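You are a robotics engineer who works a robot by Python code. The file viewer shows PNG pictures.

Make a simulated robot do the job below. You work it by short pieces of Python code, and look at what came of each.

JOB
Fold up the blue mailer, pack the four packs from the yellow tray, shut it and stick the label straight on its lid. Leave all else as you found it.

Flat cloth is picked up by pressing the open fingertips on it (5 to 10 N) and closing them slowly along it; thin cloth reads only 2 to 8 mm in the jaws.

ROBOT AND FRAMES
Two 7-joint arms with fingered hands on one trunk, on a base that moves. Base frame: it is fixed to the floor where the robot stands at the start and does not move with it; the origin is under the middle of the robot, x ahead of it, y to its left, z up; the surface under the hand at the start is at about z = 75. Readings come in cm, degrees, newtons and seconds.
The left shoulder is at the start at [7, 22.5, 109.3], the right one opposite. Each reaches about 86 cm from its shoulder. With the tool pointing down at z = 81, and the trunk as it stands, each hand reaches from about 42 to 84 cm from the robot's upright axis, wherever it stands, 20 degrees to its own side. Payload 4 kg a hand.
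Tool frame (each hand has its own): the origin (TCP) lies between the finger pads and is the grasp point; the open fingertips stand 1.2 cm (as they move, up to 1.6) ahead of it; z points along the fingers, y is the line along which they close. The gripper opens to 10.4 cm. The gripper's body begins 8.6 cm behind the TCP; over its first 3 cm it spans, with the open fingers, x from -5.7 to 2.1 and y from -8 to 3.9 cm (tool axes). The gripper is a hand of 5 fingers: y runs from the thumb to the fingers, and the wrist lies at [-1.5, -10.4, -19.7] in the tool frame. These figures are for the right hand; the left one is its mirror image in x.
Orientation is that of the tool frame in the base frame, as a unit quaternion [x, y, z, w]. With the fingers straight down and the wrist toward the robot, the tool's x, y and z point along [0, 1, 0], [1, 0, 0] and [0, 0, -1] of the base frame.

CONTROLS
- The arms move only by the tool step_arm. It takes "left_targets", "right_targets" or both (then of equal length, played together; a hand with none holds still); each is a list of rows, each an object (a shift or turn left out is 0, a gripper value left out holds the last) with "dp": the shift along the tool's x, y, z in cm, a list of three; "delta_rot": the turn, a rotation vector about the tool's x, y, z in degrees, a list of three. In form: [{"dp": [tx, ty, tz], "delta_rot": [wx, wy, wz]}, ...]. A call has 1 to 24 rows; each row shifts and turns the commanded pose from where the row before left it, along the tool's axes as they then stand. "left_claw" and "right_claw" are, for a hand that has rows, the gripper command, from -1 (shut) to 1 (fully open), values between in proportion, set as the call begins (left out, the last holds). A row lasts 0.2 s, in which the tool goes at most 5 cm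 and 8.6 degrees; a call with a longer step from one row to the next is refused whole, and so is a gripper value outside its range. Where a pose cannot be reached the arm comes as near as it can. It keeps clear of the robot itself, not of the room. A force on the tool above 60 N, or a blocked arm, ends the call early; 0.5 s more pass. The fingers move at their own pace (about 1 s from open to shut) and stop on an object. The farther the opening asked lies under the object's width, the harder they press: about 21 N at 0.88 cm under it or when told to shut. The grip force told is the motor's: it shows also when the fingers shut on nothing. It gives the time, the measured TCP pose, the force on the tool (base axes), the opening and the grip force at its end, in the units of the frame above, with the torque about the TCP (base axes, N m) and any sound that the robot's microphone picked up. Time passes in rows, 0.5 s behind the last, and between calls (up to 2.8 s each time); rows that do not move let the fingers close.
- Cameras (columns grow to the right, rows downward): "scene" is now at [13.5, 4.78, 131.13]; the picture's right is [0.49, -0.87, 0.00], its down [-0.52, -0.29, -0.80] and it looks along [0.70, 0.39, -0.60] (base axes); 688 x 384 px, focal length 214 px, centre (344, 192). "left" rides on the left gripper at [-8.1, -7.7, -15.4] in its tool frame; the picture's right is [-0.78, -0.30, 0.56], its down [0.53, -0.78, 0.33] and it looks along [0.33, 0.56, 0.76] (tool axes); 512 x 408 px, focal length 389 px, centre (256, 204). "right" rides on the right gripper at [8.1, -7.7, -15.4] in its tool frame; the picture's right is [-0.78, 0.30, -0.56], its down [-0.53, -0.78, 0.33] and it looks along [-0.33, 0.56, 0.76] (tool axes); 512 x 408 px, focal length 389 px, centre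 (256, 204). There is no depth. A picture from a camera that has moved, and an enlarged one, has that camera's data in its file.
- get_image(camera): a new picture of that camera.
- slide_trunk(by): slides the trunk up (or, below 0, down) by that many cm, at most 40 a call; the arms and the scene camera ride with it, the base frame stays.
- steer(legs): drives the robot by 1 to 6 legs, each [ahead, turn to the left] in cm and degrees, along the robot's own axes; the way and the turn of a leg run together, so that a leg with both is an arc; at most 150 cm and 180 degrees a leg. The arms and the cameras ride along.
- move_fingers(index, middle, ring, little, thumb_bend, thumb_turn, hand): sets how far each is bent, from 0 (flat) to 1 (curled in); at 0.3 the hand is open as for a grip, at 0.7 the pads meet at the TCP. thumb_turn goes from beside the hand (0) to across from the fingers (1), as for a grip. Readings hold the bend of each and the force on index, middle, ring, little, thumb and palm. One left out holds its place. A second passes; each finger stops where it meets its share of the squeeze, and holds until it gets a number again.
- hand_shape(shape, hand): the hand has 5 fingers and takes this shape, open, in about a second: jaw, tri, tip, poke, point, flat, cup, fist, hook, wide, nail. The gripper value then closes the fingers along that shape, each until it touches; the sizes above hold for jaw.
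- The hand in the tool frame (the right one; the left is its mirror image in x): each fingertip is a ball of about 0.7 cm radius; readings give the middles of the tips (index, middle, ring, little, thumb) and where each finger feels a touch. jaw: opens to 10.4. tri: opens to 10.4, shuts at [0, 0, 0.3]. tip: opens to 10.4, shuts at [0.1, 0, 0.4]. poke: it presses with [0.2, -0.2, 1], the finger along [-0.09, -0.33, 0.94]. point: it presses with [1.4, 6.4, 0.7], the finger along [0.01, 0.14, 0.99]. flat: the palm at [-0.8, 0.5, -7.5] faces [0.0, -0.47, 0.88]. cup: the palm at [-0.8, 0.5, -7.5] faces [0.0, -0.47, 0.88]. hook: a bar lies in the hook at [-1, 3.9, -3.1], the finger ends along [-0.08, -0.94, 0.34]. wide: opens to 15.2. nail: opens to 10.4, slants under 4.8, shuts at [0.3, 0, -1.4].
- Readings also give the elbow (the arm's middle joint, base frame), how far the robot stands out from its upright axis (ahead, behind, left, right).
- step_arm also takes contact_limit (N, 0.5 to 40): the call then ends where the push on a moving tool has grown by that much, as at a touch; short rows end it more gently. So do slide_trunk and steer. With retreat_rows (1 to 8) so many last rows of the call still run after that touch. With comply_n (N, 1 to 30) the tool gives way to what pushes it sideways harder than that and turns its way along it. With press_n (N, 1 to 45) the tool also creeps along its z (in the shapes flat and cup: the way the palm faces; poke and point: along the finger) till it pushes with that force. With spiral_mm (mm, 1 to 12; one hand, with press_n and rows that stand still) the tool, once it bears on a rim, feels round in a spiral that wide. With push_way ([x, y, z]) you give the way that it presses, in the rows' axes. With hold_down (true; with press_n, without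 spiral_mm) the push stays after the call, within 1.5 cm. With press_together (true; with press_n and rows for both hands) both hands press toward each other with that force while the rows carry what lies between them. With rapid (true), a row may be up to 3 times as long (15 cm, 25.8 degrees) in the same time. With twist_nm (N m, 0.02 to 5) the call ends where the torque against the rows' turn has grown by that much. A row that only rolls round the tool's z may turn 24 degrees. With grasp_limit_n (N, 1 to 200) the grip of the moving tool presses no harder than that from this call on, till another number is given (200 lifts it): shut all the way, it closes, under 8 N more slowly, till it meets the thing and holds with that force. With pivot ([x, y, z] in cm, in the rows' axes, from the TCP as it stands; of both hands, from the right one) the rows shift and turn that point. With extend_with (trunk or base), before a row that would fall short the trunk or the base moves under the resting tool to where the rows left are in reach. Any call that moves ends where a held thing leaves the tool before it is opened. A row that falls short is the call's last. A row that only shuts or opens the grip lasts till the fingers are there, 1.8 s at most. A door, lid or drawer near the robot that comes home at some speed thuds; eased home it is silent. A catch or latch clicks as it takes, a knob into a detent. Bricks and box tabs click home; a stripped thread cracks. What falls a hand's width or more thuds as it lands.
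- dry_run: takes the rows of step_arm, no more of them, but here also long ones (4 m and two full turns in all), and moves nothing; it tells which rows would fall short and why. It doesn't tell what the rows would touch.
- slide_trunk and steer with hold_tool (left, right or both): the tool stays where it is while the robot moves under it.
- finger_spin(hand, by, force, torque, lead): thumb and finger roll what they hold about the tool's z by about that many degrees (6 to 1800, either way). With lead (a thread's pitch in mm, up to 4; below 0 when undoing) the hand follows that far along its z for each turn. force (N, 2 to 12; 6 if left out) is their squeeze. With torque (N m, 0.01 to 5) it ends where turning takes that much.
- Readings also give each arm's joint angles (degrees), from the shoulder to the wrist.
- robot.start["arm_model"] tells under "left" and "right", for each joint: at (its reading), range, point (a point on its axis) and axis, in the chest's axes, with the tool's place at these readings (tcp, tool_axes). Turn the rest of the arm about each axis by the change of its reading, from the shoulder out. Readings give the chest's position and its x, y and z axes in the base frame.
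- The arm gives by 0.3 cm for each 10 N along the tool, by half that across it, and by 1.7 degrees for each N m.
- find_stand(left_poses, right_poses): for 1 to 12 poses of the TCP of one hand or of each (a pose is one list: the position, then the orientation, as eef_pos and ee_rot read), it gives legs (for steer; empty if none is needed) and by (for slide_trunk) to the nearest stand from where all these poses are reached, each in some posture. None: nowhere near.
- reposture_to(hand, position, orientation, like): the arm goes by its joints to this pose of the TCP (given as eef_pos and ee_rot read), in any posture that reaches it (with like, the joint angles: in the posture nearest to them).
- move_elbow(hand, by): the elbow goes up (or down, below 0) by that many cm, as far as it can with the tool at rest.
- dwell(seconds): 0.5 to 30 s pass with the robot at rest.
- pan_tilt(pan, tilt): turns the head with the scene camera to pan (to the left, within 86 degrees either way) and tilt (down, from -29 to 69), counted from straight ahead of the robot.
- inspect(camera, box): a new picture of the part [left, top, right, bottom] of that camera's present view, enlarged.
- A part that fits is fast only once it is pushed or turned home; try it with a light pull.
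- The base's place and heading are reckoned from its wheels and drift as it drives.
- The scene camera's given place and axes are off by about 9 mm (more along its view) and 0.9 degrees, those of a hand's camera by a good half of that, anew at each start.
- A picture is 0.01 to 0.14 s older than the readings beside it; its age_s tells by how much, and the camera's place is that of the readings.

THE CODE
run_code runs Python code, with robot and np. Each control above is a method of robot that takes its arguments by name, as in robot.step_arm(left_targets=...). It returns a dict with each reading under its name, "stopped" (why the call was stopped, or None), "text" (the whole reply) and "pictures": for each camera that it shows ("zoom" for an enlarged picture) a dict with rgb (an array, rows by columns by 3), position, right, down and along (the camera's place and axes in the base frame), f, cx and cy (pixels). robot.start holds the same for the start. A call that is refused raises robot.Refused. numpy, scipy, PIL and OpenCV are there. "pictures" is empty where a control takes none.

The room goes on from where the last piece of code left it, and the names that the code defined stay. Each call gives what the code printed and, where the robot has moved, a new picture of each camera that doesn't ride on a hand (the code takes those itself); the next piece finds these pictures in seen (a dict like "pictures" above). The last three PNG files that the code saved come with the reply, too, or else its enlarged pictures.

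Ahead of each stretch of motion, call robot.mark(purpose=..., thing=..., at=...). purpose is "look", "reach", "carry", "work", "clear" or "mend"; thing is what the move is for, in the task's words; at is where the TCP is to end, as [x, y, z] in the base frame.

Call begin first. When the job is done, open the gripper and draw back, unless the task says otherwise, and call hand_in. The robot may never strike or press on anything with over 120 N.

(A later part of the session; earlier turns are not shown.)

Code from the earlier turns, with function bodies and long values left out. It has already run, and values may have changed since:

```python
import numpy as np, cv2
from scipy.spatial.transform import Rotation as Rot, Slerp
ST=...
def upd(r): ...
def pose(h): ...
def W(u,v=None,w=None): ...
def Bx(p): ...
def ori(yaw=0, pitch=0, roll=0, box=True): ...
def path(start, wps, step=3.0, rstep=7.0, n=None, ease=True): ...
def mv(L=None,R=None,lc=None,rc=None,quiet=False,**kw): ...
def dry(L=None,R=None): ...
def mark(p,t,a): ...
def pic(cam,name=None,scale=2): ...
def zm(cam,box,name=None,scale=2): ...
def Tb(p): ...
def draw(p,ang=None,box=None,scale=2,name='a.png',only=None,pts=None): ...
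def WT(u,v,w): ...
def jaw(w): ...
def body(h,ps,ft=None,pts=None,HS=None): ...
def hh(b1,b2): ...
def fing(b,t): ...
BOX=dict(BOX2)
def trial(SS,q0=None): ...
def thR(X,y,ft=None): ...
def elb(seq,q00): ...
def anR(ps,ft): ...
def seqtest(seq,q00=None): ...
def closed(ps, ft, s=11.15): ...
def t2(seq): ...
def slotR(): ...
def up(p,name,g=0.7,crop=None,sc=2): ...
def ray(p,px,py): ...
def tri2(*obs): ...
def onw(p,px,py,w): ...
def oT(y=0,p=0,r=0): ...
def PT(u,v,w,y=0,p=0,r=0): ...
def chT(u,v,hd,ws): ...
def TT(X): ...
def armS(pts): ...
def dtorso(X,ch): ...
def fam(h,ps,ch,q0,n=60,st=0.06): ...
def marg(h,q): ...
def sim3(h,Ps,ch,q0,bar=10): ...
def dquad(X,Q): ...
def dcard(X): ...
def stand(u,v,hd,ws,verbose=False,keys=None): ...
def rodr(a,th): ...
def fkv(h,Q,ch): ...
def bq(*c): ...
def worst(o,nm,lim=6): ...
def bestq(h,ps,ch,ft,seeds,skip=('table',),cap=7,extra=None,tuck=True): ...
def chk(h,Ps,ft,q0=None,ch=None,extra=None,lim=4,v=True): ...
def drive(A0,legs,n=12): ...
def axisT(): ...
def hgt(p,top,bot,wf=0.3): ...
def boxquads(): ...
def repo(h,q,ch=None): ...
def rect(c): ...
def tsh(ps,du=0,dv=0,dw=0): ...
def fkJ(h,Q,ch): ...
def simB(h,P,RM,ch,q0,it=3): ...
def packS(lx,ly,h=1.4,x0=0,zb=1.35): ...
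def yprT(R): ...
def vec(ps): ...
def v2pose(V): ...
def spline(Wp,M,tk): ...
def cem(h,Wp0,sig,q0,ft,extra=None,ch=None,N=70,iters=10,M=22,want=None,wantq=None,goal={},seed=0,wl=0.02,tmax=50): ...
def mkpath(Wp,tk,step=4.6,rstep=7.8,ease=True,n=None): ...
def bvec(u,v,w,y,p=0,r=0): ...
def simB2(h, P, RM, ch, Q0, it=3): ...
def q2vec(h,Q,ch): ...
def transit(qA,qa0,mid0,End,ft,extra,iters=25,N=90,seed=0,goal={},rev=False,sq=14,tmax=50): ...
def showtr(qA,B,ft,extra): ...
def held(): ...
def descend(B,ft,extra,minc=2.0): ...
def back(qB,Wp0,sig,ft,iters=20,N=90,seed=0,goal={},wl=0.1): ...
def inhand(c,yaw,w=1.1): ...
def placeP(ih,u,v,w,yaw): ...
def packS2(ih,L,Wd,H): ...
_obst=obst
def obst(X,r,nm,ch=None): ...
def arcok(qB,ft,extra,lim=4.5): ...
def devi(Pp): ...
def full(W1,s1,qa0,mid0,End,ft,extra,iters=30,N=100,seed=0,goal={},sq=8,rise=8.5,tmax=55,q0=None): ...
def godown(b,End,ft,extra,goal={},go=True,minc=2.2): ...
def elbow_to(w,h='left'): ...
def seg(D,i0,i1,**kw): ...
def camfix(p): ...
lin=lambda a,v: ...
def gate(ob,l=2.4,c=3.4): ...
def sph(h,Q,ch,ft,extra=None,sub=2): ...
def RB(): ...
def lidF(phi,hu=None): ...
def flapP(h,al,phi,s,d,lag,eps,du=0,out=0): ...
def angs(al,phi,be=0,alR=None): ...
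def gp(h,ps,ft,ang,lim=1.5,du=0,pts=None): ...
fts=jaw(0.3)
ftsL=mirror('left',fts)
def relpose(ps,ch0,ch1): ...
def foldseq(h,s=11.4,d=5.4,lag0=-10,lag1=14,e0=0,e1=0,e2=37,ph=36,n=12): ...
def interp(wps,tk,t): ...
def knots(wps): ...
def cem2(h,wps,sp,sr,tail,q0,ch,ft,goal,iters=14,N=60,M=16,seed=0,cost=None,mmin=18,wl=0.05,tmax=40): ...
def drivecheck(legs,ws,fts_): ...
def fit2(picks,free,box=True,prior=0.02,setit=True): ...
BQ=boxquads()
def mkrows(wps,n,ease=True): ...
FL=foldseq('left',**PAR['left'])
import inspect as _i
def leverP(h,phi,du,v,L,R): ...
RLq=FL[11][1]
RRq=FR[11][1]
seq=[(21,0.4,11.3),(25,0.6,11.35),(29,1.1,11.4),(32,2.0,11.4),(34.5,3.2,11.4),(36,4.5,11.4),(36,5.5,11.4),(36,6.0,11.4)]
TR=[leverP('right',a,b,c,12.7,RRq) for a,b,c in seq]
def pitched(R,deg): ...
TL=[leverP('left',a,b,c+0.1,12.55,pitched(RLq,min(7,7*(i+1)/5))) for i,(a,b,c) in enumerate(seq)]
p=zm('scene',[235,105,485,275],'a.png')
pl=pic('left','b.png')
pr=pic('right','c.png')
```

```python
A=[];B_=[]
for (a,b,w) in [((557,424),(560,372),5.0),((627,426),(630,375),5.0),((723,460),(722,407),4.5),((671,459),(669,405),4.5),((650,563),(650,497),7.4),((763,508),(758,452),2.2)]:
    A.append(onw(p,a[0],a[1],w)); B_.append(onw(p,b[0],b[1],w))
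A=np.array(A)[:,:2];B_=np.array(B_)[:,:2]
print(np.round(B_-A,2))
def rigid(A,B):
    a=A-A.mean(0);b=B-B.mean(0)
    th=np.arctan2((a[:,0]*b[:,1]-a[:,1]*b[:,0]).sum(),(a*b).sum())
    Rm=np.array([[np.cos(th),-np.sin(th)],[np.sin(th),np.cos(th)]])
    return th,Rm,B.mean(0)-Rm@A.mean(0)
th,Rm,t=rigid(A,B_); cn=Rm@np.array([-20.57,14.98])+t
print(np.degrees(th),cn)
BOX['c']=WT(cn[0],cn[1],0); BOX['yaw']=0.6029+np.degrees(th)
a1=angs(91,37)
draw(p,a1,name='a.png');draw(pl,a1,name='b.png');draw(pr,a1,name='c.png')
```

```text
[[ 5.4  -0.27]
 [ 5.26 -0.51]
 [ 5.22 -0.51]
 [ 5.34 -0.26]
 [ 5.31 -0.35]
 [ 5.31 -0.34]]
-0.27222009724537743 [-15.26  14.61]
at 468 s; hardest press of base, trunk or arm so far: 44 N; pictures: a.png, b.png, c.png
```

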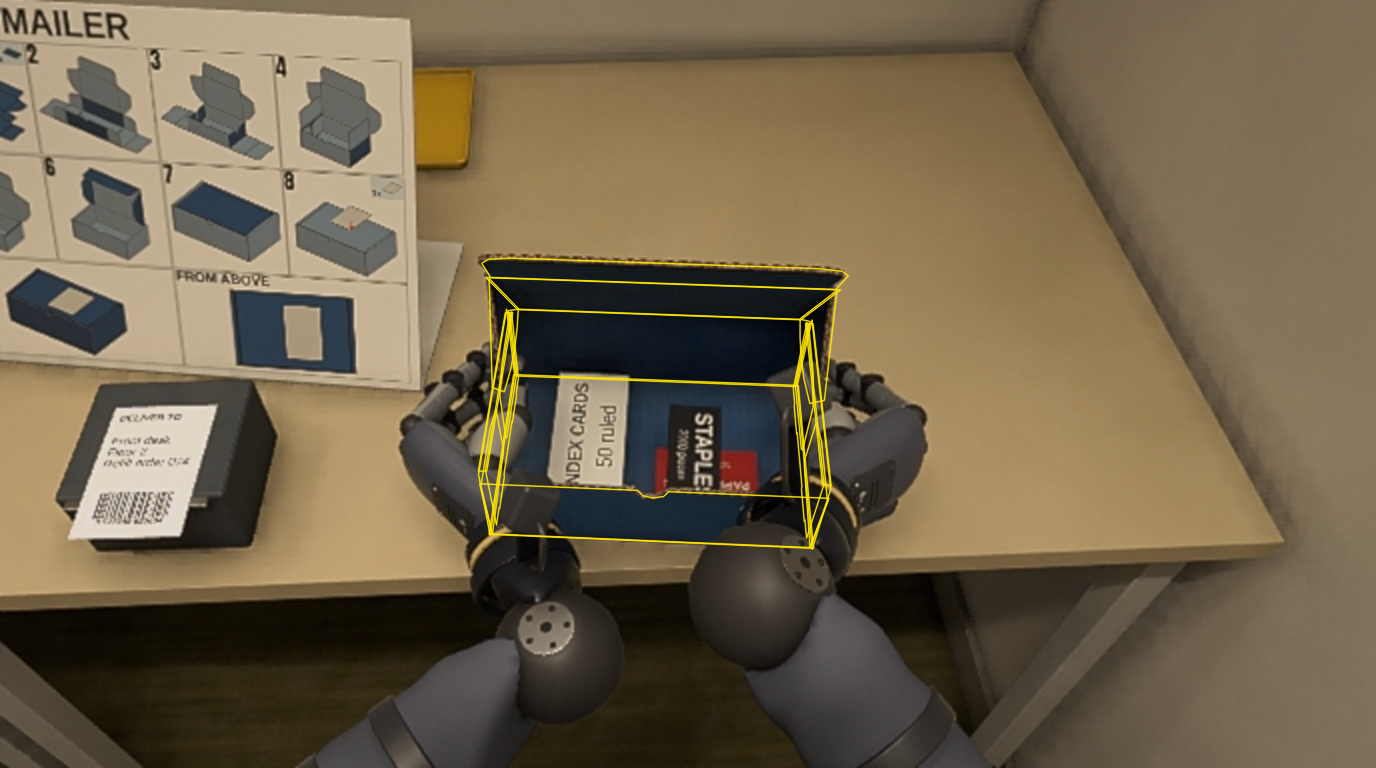

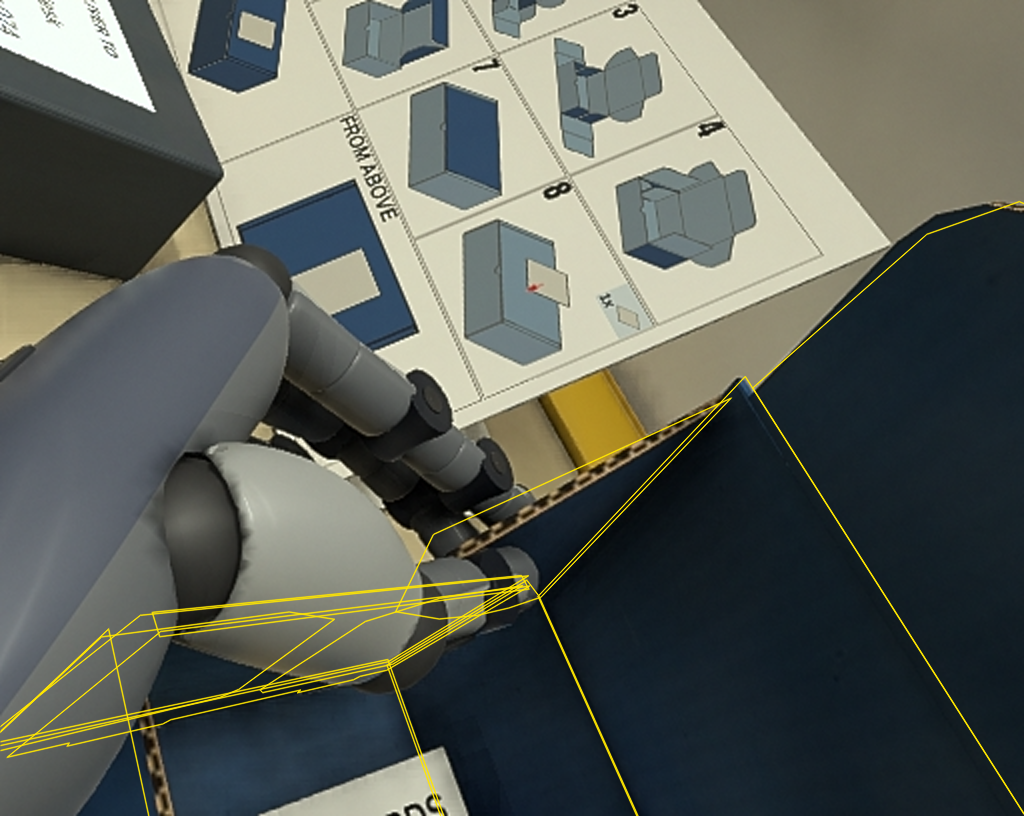

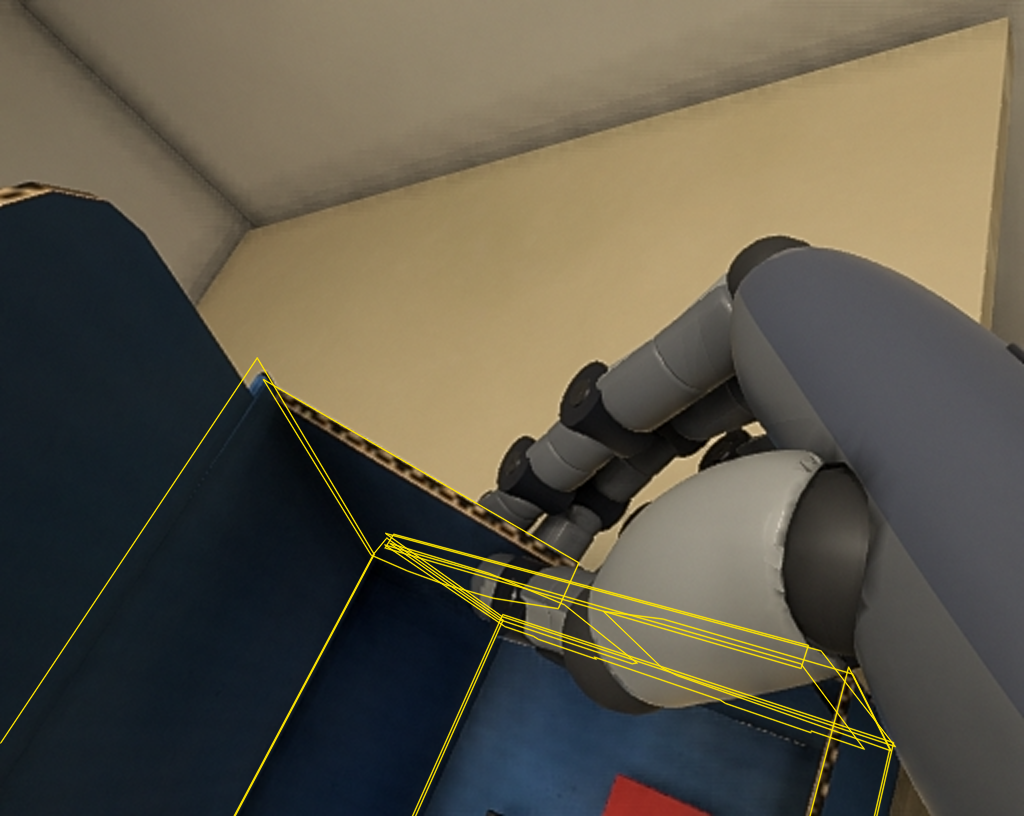

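```python
print(ori(0,10,0).apply([0,0,1]), ori(0,10,0).apply([0,1,0]))
print(type(BQ), BQ if not isinstance(BQ,dict) else {k:np.round(v,1).tolist() for k,v in BQ.items()})
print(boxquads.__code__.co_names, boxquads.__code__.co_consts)
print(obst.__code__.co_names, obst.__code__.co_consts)
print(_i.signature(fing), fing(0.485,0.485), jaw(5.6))
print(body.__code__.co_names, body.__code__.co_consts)
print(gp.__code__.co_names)
print(Bx(pose('left')[0]),Bx(pose('right')[0]))
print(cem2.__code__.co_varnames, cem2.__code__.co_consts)
```

```text
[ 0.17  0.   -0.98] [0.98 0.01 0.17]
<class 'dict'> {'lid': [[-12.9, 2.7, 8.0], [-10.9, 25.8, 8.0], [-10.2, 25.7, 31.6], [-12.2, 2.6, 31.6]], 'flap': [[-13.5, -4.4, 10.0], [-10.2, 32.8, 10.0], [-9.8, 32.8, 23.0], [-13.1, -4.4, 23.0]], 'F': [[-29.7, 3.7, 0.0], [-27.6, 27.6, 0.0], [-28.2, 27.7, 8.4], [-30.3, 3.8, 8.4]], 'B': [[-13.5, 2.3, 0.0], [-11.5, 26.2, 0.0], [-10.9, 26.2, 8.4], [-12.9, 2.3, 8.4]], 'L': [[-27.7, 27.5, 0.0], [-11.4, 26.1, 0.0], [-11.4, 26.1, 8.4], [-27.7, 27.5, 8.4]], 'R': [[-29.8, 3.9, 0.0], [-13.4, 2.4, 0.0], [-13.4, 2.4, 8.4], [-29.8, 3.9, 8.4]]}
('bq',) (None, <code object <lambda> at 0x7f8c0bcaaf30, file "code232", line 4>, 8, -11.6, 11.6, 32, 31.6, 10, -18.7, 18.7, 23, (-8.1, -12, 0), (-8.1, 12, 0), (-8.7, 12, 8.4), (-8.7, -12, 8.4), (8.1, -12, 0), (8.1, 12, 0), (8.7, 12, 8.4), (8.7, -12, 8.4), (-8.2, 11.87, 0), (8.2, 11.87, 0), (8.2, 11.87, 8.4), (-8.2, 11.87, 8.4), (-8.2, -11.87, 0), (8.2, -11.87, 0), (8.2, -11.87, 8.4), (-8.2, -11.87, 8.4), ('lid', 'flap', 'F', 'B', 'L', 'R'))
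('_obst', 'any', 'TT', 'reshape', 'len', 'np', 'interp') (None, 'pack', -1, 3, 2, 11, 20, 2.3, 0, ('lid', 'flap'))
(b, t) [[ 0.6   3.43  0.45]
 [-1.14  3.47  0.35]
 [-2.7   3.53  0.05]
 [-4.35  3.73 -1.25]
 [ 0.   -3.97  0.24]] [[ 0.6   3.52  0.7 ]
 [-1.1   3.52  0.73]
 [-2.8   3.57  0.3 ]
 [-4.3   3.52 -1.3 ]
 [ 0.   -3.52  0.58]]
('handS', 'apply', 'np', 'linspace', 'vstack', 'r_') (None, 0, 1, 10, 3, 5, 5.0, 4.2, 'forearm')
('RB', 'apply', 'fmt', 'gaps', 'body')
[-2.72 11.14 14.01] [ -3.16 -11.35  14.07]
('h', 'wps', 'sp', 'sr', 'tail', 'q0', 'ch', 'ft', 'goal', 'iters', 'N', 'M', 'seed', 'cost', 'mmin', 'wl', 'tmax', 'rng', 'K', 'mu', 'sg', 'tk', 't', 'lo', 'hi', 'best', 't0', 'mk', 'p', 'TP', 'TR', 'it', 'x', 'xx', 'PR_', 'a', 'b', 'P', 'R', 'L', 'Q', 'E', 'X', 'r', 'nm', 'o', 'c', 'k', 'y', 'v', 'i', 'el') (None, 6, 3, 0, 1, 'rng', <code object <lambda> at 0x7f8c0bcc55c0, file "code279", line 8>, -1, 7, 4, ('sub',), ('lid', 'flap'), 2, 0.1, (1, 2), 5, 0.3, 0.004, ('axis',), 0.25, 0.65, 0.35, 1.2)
at 468 s; hardest press of base, trunk or arm so far: 44 N; pictures: none, as the robot has not moved
```

```python
HU=8.45
def lidG(phi,be):
    f=np.radians(phi); g=np.radians(phi+be)
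    H=np.array([HU,8.4]); es=np.array([-np.sin(f),np.cos(f)]); en=np.array([-np.cos(f),-np.sin(f)])
    C=H+15.9*es; et=np.array([-np.sin(g),np.cos(g)]); nt=np.array([np.cos(g),np.sin(g)])
    return H,es,en,C,et,nt
def setBQ(phi,be):
    global BQ
    H,es,en,C,et,nt=lidG(phi,be)
    q=lambda pts:np.array([Tb(W(a[0],v,a[1])) for a,v in pts])
    old=boxquads()
    new={k:old[k] for k in 'FBLR'}
    new['lid']=q([(H,-11.7),(H,11.7),(C,11.7),(C,-11.7)])
    new['tuck']=q([(C,-11.4),(C,11.4),(C+7.3*et,11.4),(C+7.3*et,-11.4)])
    new['flap']=q([(H,11.57),(H+15.3*es,11.57),(H+12.45*es+7.14*en,11.57),(H+4*es+7.14*en,11.57)])
    new['flapR']=q([(H,-11.57),(H+15.3*es,-11.57),(H+12.45*es+7.14*en,-11.57),(H+4*es+7.14*en,-11.57)])
    BQ.clear(); BQ.update(new)
setBQ(37,0)
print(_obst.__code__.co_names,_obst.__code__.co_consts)
FT=fing(0.485,0.485)
def tuckP(phi,be,t,pitch,v=-0.0,ft=FT,gap=0.75):
    H,es,en,C,et,nt=lidG(phi,be)
    c=C+t*et+gap*nt
    R=ori(0,pitch,0)
    return (W(c[0],v,c[1])-R.apply(ft[4]),R)
for be,pit in [(0,10),(20,10),(45,10),(70,10),(85,10),(92,10),(100,10),(108,10)]:
    P_=tuckP(37,be,5.8,pit)
    print(be,np.round(Bx(P_[0]),1),gp('right',P_,FT,angs(92,37,be),lim=2.5),'| L:',gp('left',pose('left'),ftsL,angs(94,37,be,90),lim=1.2), '| hh',round(hh(body('right',P_,FT),body('left',pose('left'),ftsL))[2],1))
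```

```text
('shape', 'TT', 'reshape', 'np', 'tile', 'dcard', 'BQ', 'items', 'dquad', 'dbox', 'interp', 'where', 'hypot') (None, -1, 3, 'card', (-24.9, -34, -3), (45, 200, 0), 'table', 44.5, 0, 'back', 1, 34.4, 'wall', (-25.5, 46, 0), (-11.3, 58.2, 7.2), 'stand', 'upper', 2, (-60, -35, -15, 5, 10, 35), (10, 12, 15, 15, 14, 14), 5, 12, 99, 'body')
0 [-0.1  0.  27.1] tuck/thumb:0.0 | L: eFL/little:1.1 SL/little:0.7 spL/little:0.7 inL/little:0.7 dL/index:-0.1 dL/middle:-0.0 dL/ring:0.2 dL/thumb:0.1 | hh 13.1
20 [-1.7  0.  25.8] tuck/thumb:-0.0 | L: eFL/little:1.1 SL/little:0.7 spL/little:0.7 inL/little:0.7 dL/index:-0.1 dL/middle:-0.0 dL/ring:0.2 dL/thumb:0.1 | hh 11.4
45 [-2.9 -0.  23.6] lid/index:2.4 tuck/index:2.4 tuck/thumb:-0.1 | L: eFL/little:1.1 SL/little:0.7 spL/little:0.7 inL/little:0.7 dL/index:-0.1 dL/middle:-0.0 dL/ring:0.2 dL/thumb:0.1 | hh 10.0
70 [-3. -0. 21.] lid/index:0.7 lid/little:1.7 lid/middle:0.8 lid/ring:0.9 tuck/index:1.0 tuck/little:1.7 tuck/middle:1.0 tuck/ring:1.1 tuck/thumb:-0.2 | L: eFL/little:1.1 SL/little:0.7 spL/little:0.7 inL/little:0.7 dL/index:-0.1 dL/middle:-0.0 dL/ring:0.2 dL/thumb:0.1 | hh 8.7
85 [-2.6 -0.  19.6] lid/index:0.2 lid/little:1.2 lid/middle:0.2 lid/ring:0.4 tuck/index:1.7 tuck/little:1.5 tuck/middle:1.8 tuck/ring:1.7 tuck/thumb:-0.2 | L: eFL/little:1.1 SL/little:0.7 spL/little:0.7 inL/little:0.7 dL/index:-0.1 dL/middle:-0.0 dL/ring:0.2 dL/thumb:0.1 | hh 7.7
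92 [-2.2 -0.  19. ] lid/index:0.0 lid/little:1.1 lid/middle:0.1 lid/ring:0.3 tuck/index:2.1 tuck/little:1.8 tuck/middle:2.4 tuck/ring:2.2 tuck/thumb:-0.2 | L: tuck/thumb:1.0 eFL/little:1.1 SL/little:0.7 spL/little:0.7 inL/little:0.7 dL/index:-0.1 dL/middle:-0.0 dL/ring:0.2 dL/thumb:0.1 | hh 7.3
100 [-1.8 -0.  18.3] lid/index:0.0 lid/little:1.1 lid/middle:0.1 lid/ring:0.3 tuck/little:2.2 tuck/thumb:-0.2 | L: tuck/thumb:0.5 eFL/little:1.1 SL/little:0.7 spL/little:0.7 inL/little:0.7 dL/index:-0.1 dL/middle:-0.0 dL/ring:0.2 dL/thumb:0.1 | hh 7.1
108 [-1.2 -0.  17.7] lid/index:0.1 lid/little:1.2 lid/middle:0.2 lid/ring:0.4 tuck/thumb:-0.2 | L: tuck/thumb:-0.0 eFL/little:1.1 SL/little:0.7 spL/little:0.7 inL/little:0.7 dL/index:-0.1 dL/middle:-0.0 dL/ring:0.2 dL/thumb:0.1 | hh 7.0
at 468 s; hardest press of base, trunk or arm so far: 44 N; pictures: none, as the robot has not moved
```

```python
from scipy.spatial.transform import Slerp
P0=pose('right')
PRE=tuckP(37,0,5.8,10,gap=1.9)
print(np.round(Bx(PRE[0]),1), np.degrees((P0[1].inv()*PRE[1]).magnitude()))
sl=Slerp([0,1],Rot.concatenate([P0[1],PRE[1]]))
def mk(w1,w2,w3,w4,f=(0.03,0.35,0.75,0.97)):
    return [P0]+[(W(*w),sl(ff)) for w,ff in zip((w1,w2,w3,w4),f)]+[PRE]
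wp=mk((-8.5,-11.5,15.6),(-12.5,-10,22.5),(-9,-4.5,30.5),(-1.5,-0.8,30.8))
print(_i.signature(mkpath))
Ps=path(P0,wp[1:],step=4.0,rstep=7.5)
print(len(Ps))
arc=[tuckP(37,be,5.8,10) for be in (0,15,30,45,60,75,92)]
Q,ob,nm=chk('right',[P0]+list(Ps),FT)
bl=body('left',pose('left'),ftsL)
for P_,q in zip(Ps,Q[1:]): print(np.round(Bx(P_[0]),1),np.round(q),gp('right',P_,FT,angs(90,37,0),lim=2),round(hh(body('right',P_,FT),bl)[2],1))
dry(None,list(Ps)+arc)
```

```text
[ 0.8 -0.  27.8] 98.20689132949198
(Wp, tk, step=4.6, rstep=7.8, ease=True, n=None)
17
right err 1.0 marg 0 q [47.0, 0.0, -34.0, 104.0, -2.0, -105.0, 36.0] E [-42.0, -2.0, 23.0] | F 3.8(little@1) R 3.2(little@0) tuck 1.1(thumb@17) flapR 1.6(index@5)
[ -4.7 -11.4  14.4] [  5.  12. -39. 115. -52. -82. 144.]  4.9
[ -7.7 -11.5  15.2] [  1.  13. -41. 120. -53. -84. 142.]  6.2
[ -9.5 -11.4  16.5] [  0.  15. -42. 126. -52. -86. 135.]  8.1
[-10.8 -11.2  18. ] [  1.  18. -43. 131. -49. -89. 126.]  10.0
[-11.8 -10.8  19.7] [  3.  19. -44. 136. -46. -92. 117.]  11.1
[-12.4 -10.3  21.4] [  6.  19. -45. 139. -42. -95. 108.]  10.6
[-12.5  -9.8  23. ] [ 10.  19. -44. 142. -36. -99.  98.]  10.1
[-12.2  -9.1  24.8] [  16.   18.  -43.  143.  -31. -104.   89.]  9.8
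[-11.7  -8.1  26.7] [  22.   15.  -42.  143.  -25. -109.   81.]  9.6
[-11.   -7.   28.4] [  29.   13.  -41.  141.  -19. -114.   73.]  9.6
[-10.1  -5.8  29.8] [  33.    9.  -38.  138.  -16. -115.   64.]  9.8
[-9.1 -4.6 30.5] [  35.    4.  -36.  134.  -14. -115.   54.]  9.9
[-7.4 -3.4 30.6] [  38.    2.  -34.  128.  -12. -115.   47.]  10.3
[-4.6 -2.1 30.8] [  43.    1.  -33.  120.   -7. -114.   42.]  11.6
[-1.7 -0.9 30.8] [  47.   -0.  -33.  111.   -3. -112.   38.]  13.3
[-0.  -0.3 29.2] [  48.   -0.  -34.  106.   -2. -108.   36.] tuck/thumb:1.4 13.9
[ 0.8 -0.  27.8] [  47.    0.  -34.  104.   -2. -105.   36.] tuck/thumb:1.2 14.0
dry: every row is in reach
at 468 s; hardest press of base, trunk or arm so far: 44 N; pictures: scene
```

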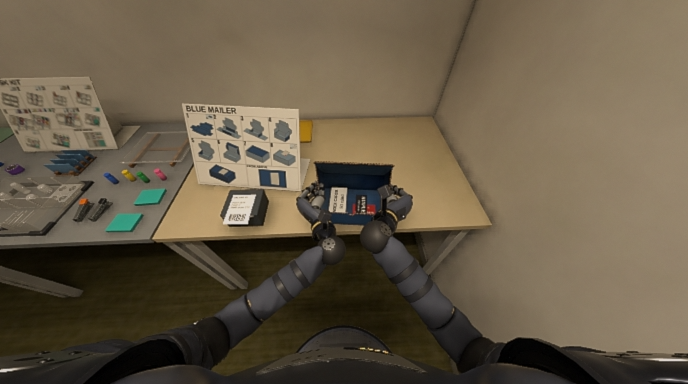

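```python
def pitch_of(be): return np.interp(be,[0,60,92],[20,12,10])
PRE=tuckP(37,0,5.8,20,gap=2.1)
sl=Slerp([0,1],Rot.concatenate([P0[1],PRE[1]]))
arc=[tuckP(37,be,5.8,pitch_of(be)) for be in (0,15,30,45,60,75,92)]
for be,P_ in zip((0,15,30,45,60,75,92),arc): print(be,np.round(Bx(P_[0]),1),gp('right',P_,FT,angs(92,37,be),lim=1))
wp=mk((-8.0,-11.6,15.8),(-11.0,-11,22.5),(-8,-7,30.0),(-2.0,-1.8,31.0),f=(0.02,0.2,0.52,0.88))
Ps=path(P0,wp[1:],step=4.0,rstep=7.5)
print(len(Ps))
Q,ob,nm=chk('right',[P0]+list(Ps),FT)
for P_,q in zip(Ps,Q[1:]): print(np.round(Bx(P_[0]),1),np.round(q),gp('right',P_,FT,angs(90,37,0),lim=2),round(hh(body('right',P_,FT),bl)[2],1))
Q2,ob,nm=chk('right',[Ps[-1]]+arc,FT,q0=Q[-1])
print(np.round(Q2))
dry(None,list(Ps)+arc)
```

```text
0 [-0.4  0.  27.8] tuck/thumb:-0.2
15 [-1.5 -0.  26.7] tuck/thumb:0.0
30 [-2.4  0.  25.4] tuck/thumb:-0.0
45 [-3.  -0.  23.8] tuck/thumb:-0.1
60 [-3.1  0.  22.2] tuck/thumb:-0.1
75 [-2.9  0.  20.6] lid/index:0.5 lid/middle:0.6 lid/ring:0.8 tuck/thumb:-0.2
92 [-2.2 -0.  19. ] lid/index:0.0 lid/middle:0.1 lid/ring:0.3 tuck/thumb:-0.2
16
right err 0.0 marg 4 q [49.0, 9.0, -45.0, 110.0, -1.0, -100.0, 47.0] E [-42.0, -7.0, 24.0] | F 3.8(little@1) R 3.2(little@0) tuck 1.1(thumb@16) flapR 1.6(thenar@0)
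[ -4.7 -11.5  14.4] [  5.  12. -39. 115. -52. -82. 144.]  4.9
[ -7.4 -11.6  15.4] [  2.  13. -41. 120. -53. -85. 142.]  6.2
[ -9.4 -11.5  17.7] [  1.  15. -42. 127. -53. -88. 134.]  8.5
[-10.7 -11.2  20.9] [  3.  16. -44. 134. -50. -92. 122.]  11.1
[-11.  -10.8  23.4] [  7.  16. -44. 138. -47. -95. 111.]  11.0
[-10.5 -10.   25.7] [ 13.  15. -44. 139. -42. -99. 101.]  10.8
[-9.7 -9.  27.8] [  19.   14.  -43.  140.  -37. -103.   92.]  10.7
[-8.8 -7.9 29.4] [  25.   12.  -42.  138.  -32. -106.   84.]  10.8
[-7.8 -6.8 30.1] [  29.   12.  -42.  136.  -27. -107.   78.]  10.9
[-6.8 -5.7 30.4] [  33.   11.  -42.  134.  -22. -107.   72.]  11.0
[-5.6 -4.6 30.7] [  37.   11.  -42.  130.  -17. -107.   67.]  11.3
[-4.2 -3.5 30.9] [  40.   10.  -42.  126.  -13. -107.   62.] tuck/thumb:2.0 11.8
[-2.8 -2.4 31. ] [  44.   10.  -42.  122.   -8. -106.   57.] tuck/thumb:1.5 12.5
[-1.2 -1.3 30.7] [  47.    9.  -43.  117.   -4. -104.   52.] tuck/thumb:1.4 13.2
[ 0.1 -0.4 29.3] [  48.    9.  -44.  112.   -2. -101.   48.] tuck/thumb:1.1 13.6
[ 0.7  0.  28.6] [  49.    9.  -45.  110.   -1. -100.   47.] tuck/thumb:1.1 13.9
right err 0.0 marg 12 q [40.0, 10.0, -46.0, 108.0, 0.0, -98.0, 49.0] E [-46.0, -8.0, 20.0] | lid -0.0(index@7) tuck -0.5(thenar@7)
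[[  49.    9.  -45.  110.   -1. -100.   47.]
 [  47.    9.  -46.  112.   -2. -100.   48.]
 [  46.    9.  -46.  113.   -2. -102.   48.]
 [  45.    9.  -46.  114.   -1. -103.   48.]
 [  43.   10.  -46.  113.   -1. -103.   49.]
 [  42.   10.  -46.  112.   -0. -102.   49.]
 [  41.   10.  -46.  111.    0. -100.   49.]
 [  40.   10.  -46.  108.    0.  -98.   49.]]
dry: every row is in reach
at 468 s; hardest press of base, trunk or arm so far: 44 N; pictures: scene
```

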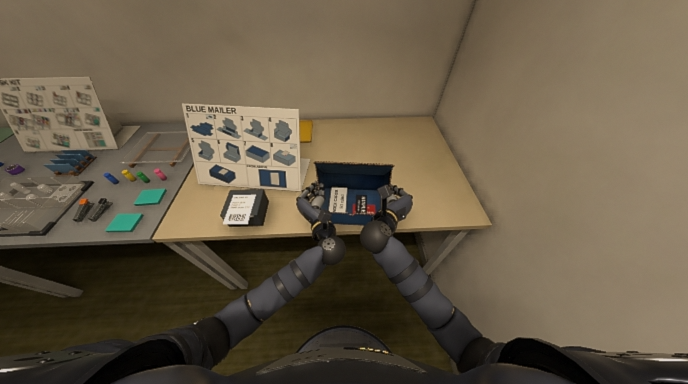

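```python
wp=mk((-7.8,-11.7,15.8),(-10.0,-11.8,22.5),(-7.4,-7.6,30.0),(-2.0,-1.8,31.1),f=(0.02,0.2,0.52,0.88))
Ps=path(P0,wp[1:],step=4.0,rstep=7.5)
Q,ob,nm=chk('right',[P0]+list(Ps),FT)
print([gp('right',P_,FT,angs(90,37,0),lim=1.3) for P_ in Ps])
mark('clear','right dust flap of the blue mailer',wp[1][0])
r=robot.move_fingers(hand='right',index=0.485,middle=0.485,ring=0.485,little=0.485,thumb_bend=0.485); upd(r)
print(ST['right_fingertips'],ST['right_finger forces'],ST['left_ft_force'],ST['left_finger forces'],r['stopped'])
p=zm('scene',[235,105,485,275],'a.png'); pr=pic('right','c.png')
```

```text
right err 0.0 marg 5 q [50.0, 10.0, -46.0, 110.0, -0.0, -100.0, 48.0] E [-42.0, -8.0, 24.0] | F 3.8(little@1) R 3.2(little@0) tuck 1.1(thumb@16) flapR 1.6(thenar@0)
['', '', '', '', '', '', '', '', '', '', '', '', '', '', 'tuck/thumb:1.2', 'tuck/thumb:1.1']
[[0.56, 1.33, 0.49], [-1.05, 1.25, 0.43], [-2.78, 0.78, -0.18], [-4.49, 1.21, -0.94], [-0.34, -3.01, 0.43]] [0.1, 0.0, 0.0, 0.0, 0.1, 0.1] [-0.7, 3.3, 3.1] [5.5, 0.8, 1.4, 0.0, 6.1, 0.0] None
at 469 s; hardest press of base, trunk or arm so far: 44 N; pictures: scene, a.png, c.png
```

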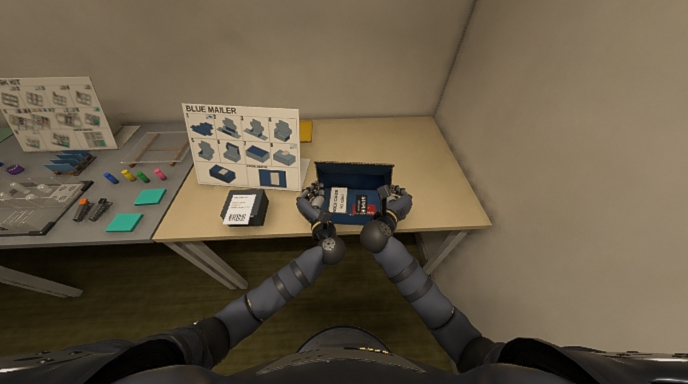

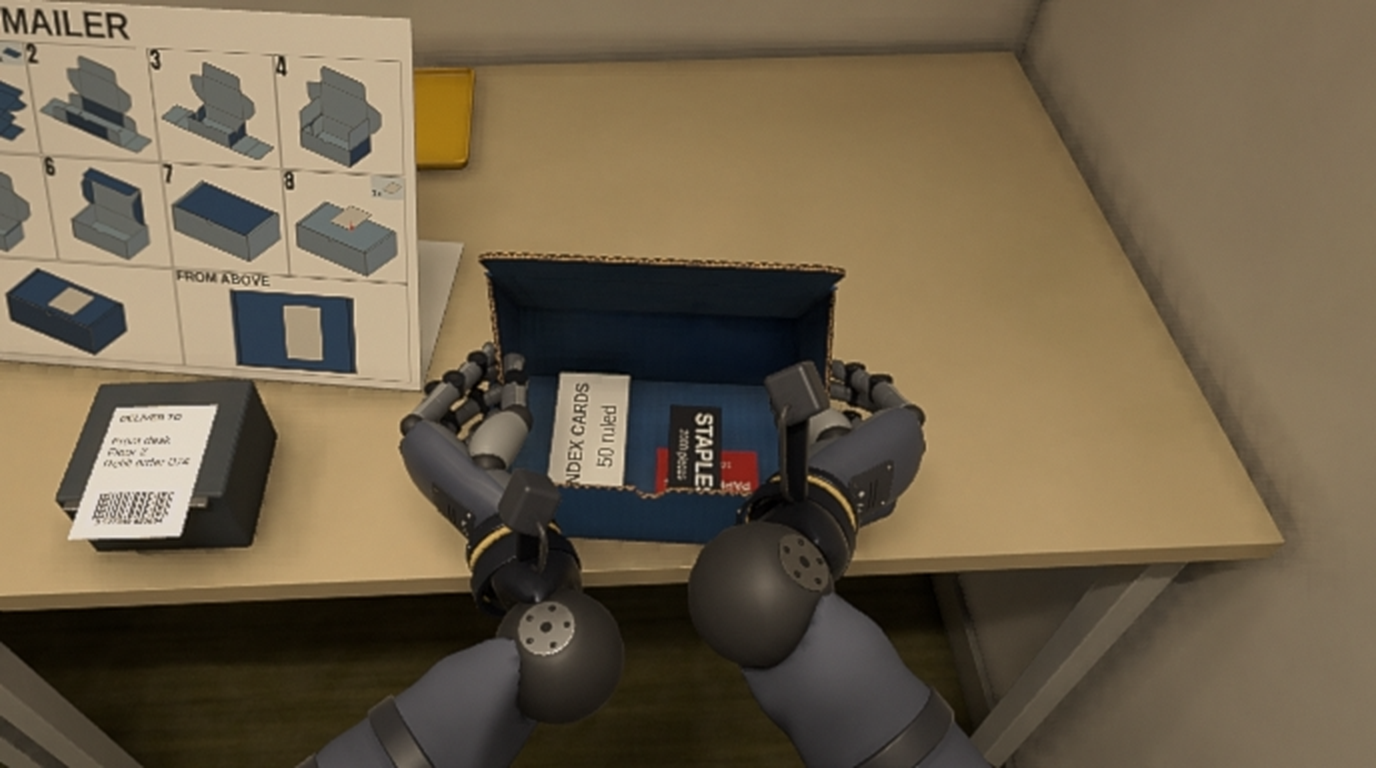

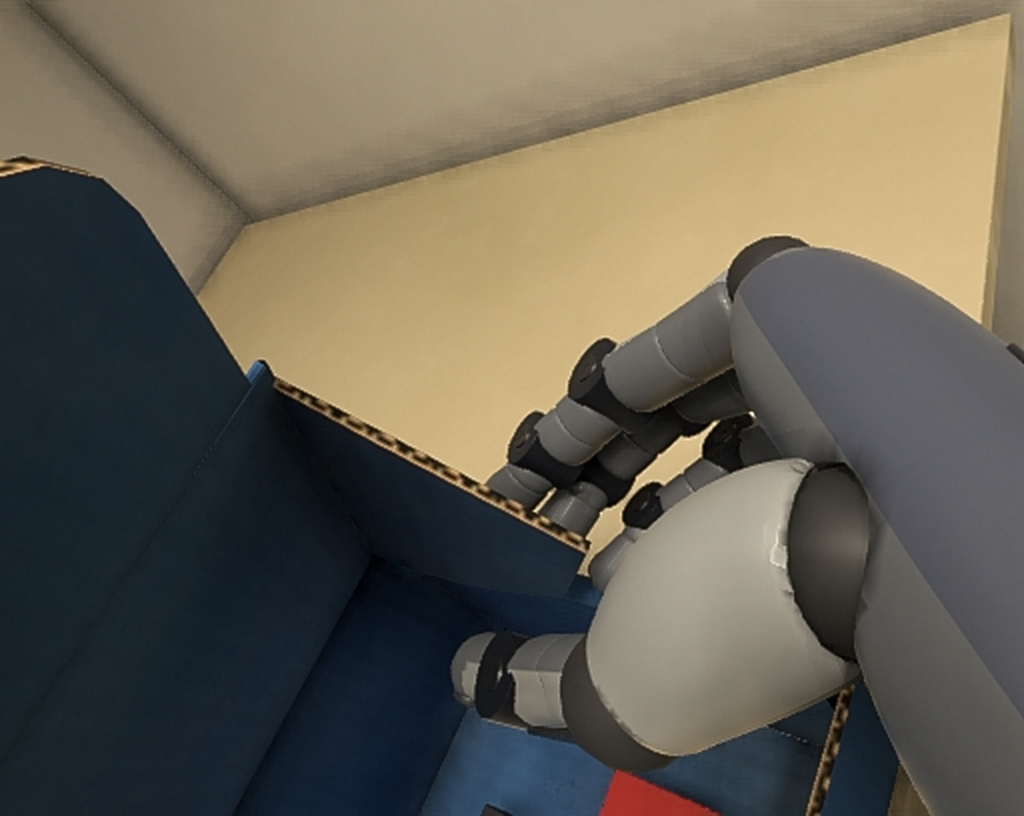

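```python
P0=pose('right')
Ps=path(P0,wp[1:],step=4.0,rstep=7.5)
mark('reach','tuck flap of the lid',PRE[0])
r=mv(R=Ps)
print(ST['right_fingertips'],ST['right_bend'],ST['left_ft_force'],ST['left_finger forces'])
p=zm('scene',[235,105,485,275]); pr=pic('right'); pl=pic('left')
a1=angs(91,36.5,0)
draw(p,a1,name='a.png',only=['lid','tuck','F']);draw(pl,a1,name='b.png',only=['lid','tuck','F']);draw(pr,a1,name='c.png',only=['lid','tuck','F'])
```

```text
clock: 472.8 | left_touch: [[-0.66, 0.01, 0.6], [1.04, -0.09, 0.56], [2.41, -0.31, 0.34], -, [0.08, -0.56, 0.11]] | right joints allow a turn about the tool's z of: [40.0, -230.0] | hardest press of base, trunk or arm so far: 44 N | stops so far: 1  
  right box [ 0.86 -0.14 28.54] F [-0.4  0.8  0.6] M [0.0, 0.01, 0.03] w 5.76 ff [0.1, 0.0, 0.1, 0.1, 0.1, 0.0] elb [20.05, -3.92, 99.15] q [48.9, 9.0, -44.6, 109.9, -1.2, -100.0, 46.9]
[[0.59, 3.65, 0.43], [-1.09, 3.57, 0.31], [-2.72, 3.62, -0.01], [-4.29, 3.91, -1.2], [-0.5, -3.52, 0.23]] [0.48, 0.48, 0.48, 0.47, 0.46, 1.0] [-0.9, 2.2, 2.6] [4.8, 1.0, 2.2, 0.0, 5.9, 0.0]
at 473 s; hardest press of base, trunk or arm so far: 44 N; pictures: scene, a.png, b.png, c.png
```

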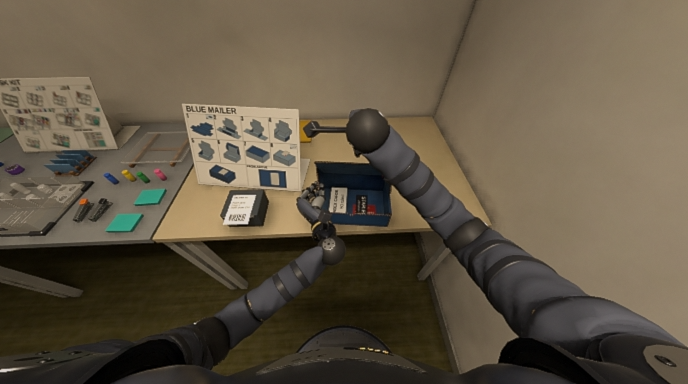

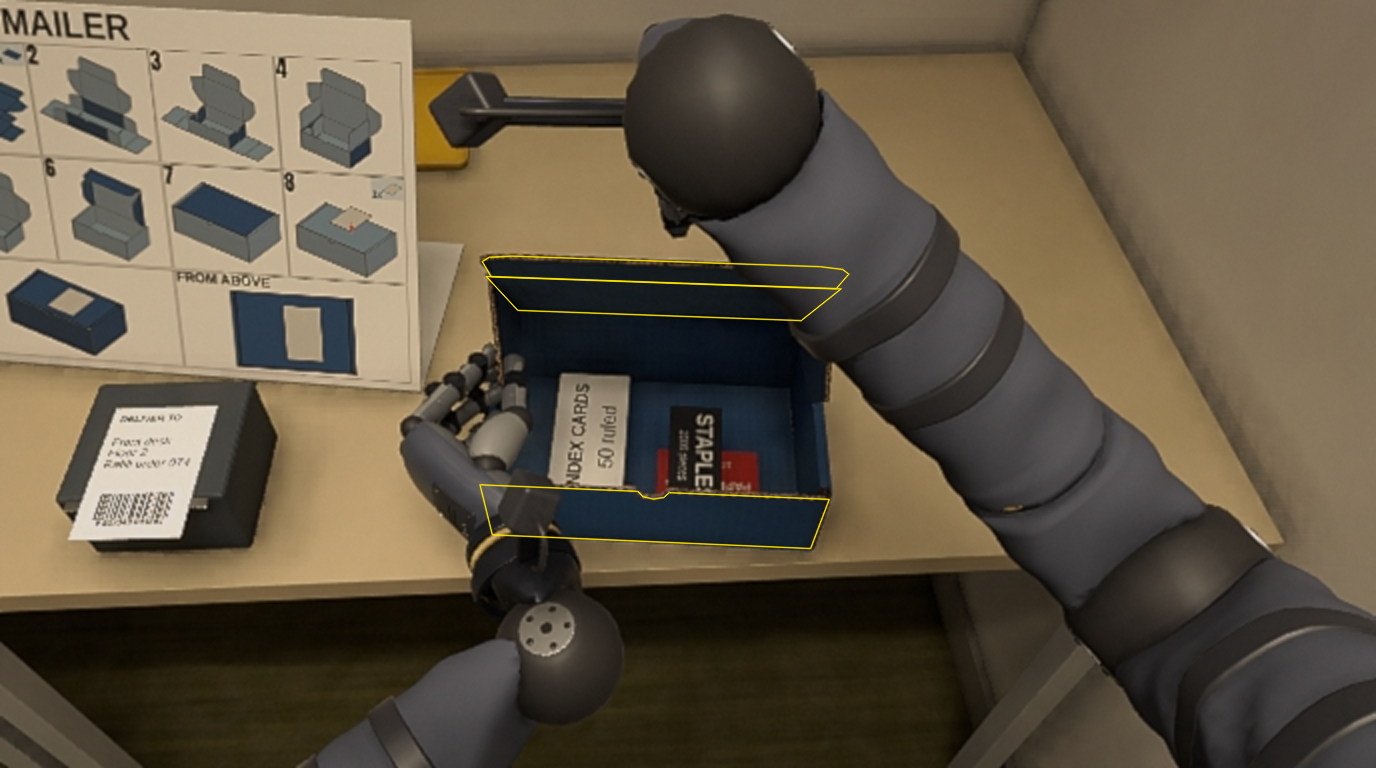

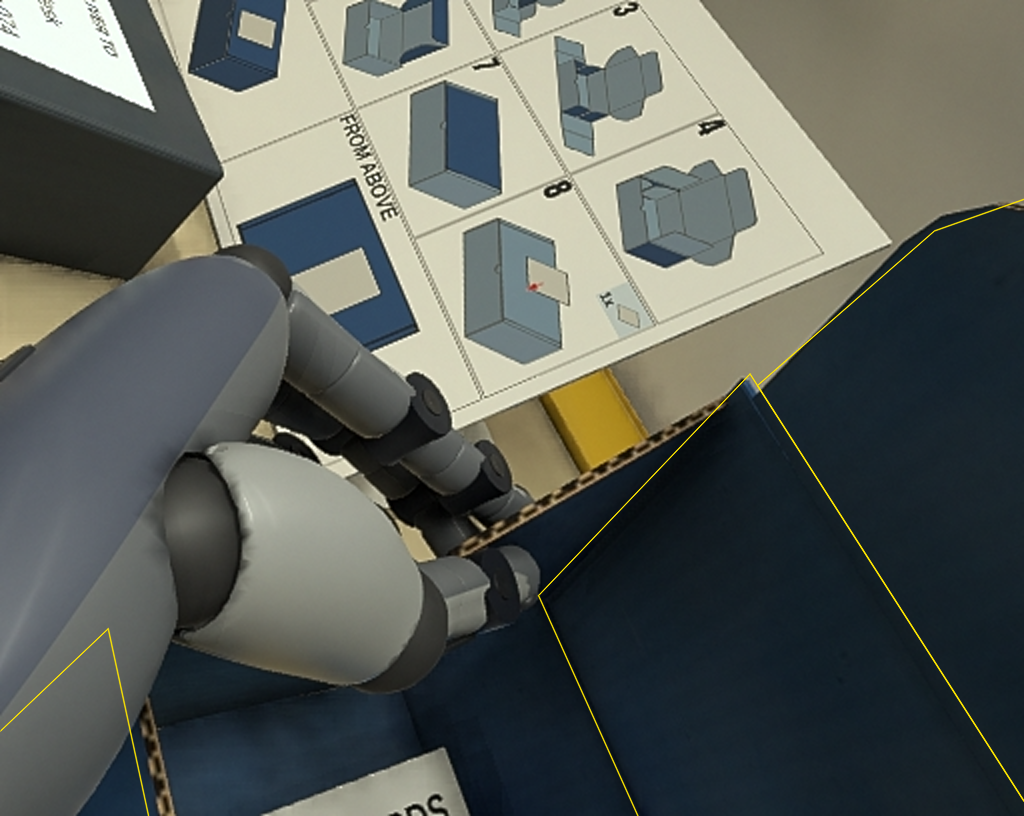

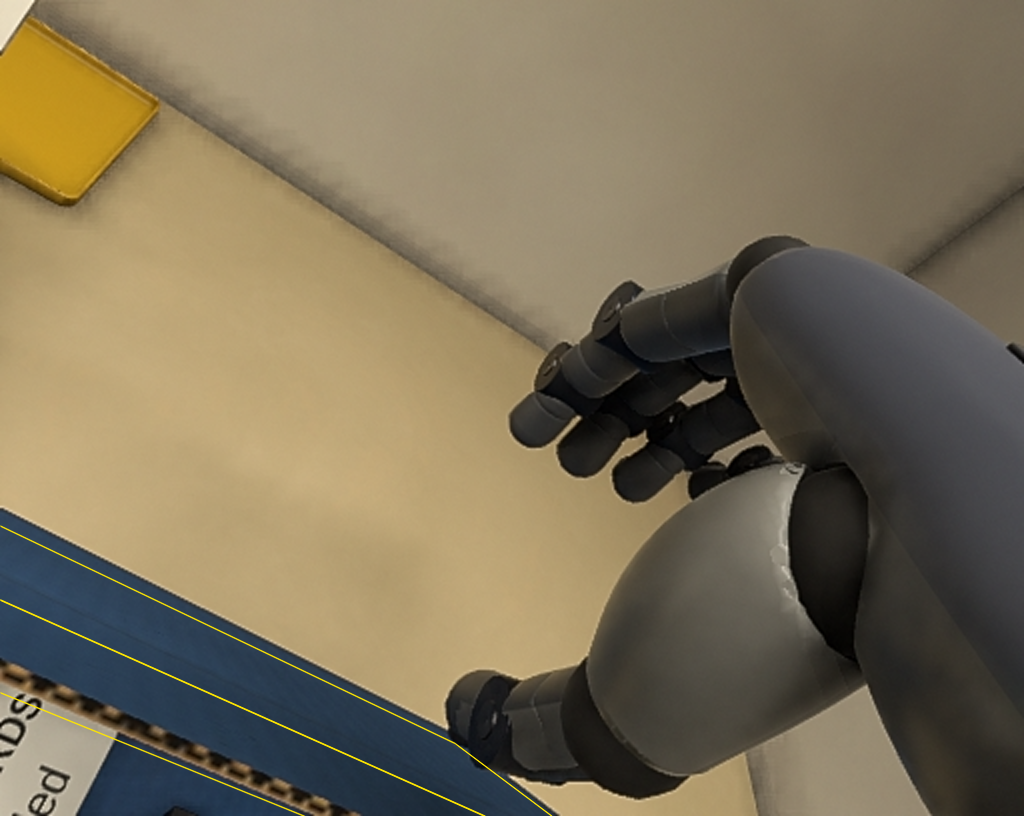

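```python
FT=np.array(ST['right_fingertips'])
def fgap(P_,phi):
    H,es,en,C,et,nt=lidG(phi,0)
    c=np.array([Bx(P_[0]+P_[1].apply(f))[[0,2]] for f in FT[:3]])
    return ((c-H)@(-en)-0.75).min(), ((c-H)@es)[0]
from scipy.optimize import brentq
def cupP(phi,be,t,g=0.0,v=0.5,tg=0.85):
    f=lambda pit:fgap(tuckP(phi,be,t,pit,v,FT,tg),phi)[0]-g
    pit=brentq(f,-30,80); return tuckP(phi,be,t,pit,v,FT,tg),pit
for be in (80,86,92,100,108): 
    P_,pit=cupP(36.7,be,5.7); print(be,round(pit,1),np.round(fgap(P_,36.7),2))
bes=[0,9,20,32,44,56,68,79,88,93]
arc=[tuckP(36.7,be,np.interp(be,[0,93],[6.1,5.7]),np.interp(be,[0,60,93],[20,14,12.5]),0.5,FT,0.85) for be in bes]
for be,P_ in zip(bes,arc): print(be,np.round(Bx(P_[0]),1),np.round(fgap(P_,36.7),2),gp('right',P_,FT,angs(92,36.7,be),lim=1))
dry(None,arc)
```

```text
Traceback (most recent call last):
  File "code310", line 11, in <module>
    P_,pit=cupP(36.7,be,5.7); print(be,round(pit,1),np.round(fgap(P_,36.7),2))
           ~~~~^^^^^^^^^^^^^
  File "code310", line 9, in cupP
    pit=brentq(f,-30,80); return tuckP(phi,be,t,pit,v,FT,tg),pit
ValueError: f(a) and f(b) must have different signs
at 473 s; hardest press of base, trunk or arm so far: 44 N; pictures: none, as the robot has not moved
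```

```python
for be in (80,86,92,100,108):
    print(be,[ (pit,round(fgap(tuckP(36.7,be,5.7,pit,0.5,FT,0.85),36.7)[0],2)) for pit in (-10,0,10,20,30,45)])
```

```text
80 [(-10, np.float64(-1.44)), (0, np.float64(-0.59)), (10, np.float64(0.08)), (20, np.float64(0.55)), (30, np.float64(0.82)), (45, np.float64(0.81))]
86 [(-10, np.float64(-1.61)), (0, np.float64(-0.75)), (10, np.float64(-0.08)), (20, np.float64(0.39)), (30, np.float64(0.66)), (45, np.float64(0.65))]
92 [(-10, np.float64(-1.7)), (0, np.float64(-0.85)), (10, np.float64(-0.18)), (20, np.float64(0.29)), (30, np.float64(0.56)), (45, np.float64(0.55))]
100 [(-10, np.float64(-1.74)), (0, np.float64(-0.88)), (10, np.float64(-0.21)), (20, np.float64(0.26)), (30, np.float64(0.52)), (45, np.float64(0.52))]
108 [(-10, np.float64(-1.66)), (0, np.float64(-0.8)), (10, np.float64(-0.14)), (20, np.float64(0.33)), (30, np.float64(0.6)), (45, np.float64(0.59))]
at 473 s; hardest press of base, trunk or arm so far: 44 N; pictures: none, as the robot has not moved
```

```python
def cupP(phi,be,t,g=0.0,v=0.5,tg=0.85):
    f=lambda pit:fgap(tuckP(phi,be,t,pit,v,FT,tg),phi)[0]-g
    pit=brentq(f,phi-60,phi-2); return tuckP(phi,be,t,pit,v,FT,tg),pit
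bes=[0,9,20,32,44,56,68,79,88,93]
arc=[tuckP(36.7,be,np.interp(be,[0,93],[6.1,5.6]),np.interp(be,[0,60,93],[20,15,13.5]),0.5,FT,0.85) for be in bes]
for be,P_ in zip(bes,arc): print(be,np.round(Bx(P_[0]),1),np.round(fgap(P_,36.7),2),gp('right',P_,FT,angs(92,36.7,be),lim=1))
dry(None,arc)
mark('work','tuck flap of the lid',arc[-1][0])
r=mv(R=arc)
print(ST['right_fingertips'],ST['right_bend'],ST['left_ft_force'],ST['left_finger forces'])
p=zm('scene',[235,105,485,275]); pr=pic('right'); pl=pic('left')
a1=angs(91,36.7,93)
draw(p,a1,name='a.png',only=['lid','tuck','F']);draw(pl,a1,name='b.png',only=['lid','tuck','F']);draw(pr,a1,name='c.png',only=['lid','tuck','F'])
```

```text
0 [-0.8  1.  28. ] [ 6.87 19.75] tuck/thumb:-0.2
9 [-1.5  1.  27.4] [ 5.88 19.67] tuck/thumb:0.0
20 [-2.3  1.  26.5] [ 4.7  19.37] tuck/thumb:0.1
32 [-3.   1.  25.4] [ 3.49 18.81] tuck/thumb:0.1
44 [-3.4  1.  24.1] [ 2.41 18.03] tuck/thumb:0.0
56 [-3.6  1.  22.9] [ 1.49 17.05] tuck/thumb:-0.0
68 [-3.5  1.  21.6] [ 0.79 15.96] lid/index:0.9 lid/middle:0.9 tuck/index:0.9 tuck/middle:0.9 tuck/thumb:-0.1
79 [-3.2  1.  20.5] [ 0.36 14.88] lid/index:0.5 lid/middle:0.5 lid/ring:0.6 tuck/index:0.9 tuck/middle:0.8 tuck/ring:0.8 tuck/thumb:-0.1
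88 [-2.8  1.  19.7] [ 0.15 13.96] lid/index:0.3 lid/middle:0.3 lid/ring:0.4 tuck/thumb:-0.1
93 [-2.5  1.  19.3] [ 0.1  13.45] lid/index:0.2 lid/middle:0.2 lid/ring:0.4 tuck/thumb:-0.1
dry: every row is in reach
clock: 475.3 | left_touch: [[-0.63, 0.05, -1.25], [1.15, -0.14, 0.22], [2.36, -0.03, 0.15], [5.04, 1.39, -3.32], [0.24, -0.63, 0.36]] | right_touch: [-, -, -, -, [-0.61, -3.69, 1.11]] | right joints allow a turn about the tool's z of: [40.0, -240.0] | hardest press of base, trunk or arm so far: 44 N | stops so far: 1  
  right box [-2.55  0.96 19.84] F [ 2.4 -2.8 12.2] M [-0.11, 0.36, 0.08] w 5.57 ff [0.0, 0.0, 0.0, 0.1, 12.2, 0.0] elb [16.44, -4.75, 95.01] q [39.7, 10.0, -48.6, 110.3, -3.1, -96.9, 51.1]
[[0.59, 3.65, 0.43], [-1.09, 3.57, 0.31], [-2.72, 3.62, -0.01], [-4.29, 3.91, -1.2], [-0.75, -3.35, 0.21]] [0.48, 0.48, 0.48, 0.47, 0.49, 1.0] [0.1, 0.3, -1.9] [6.5, 0.9, 3.7, 9.8, 7.3, 0.0]
at 475 s; hardest press of base, trunk or arm so far: 44 N; pictures: scene, a.png, b.png, c.png
```

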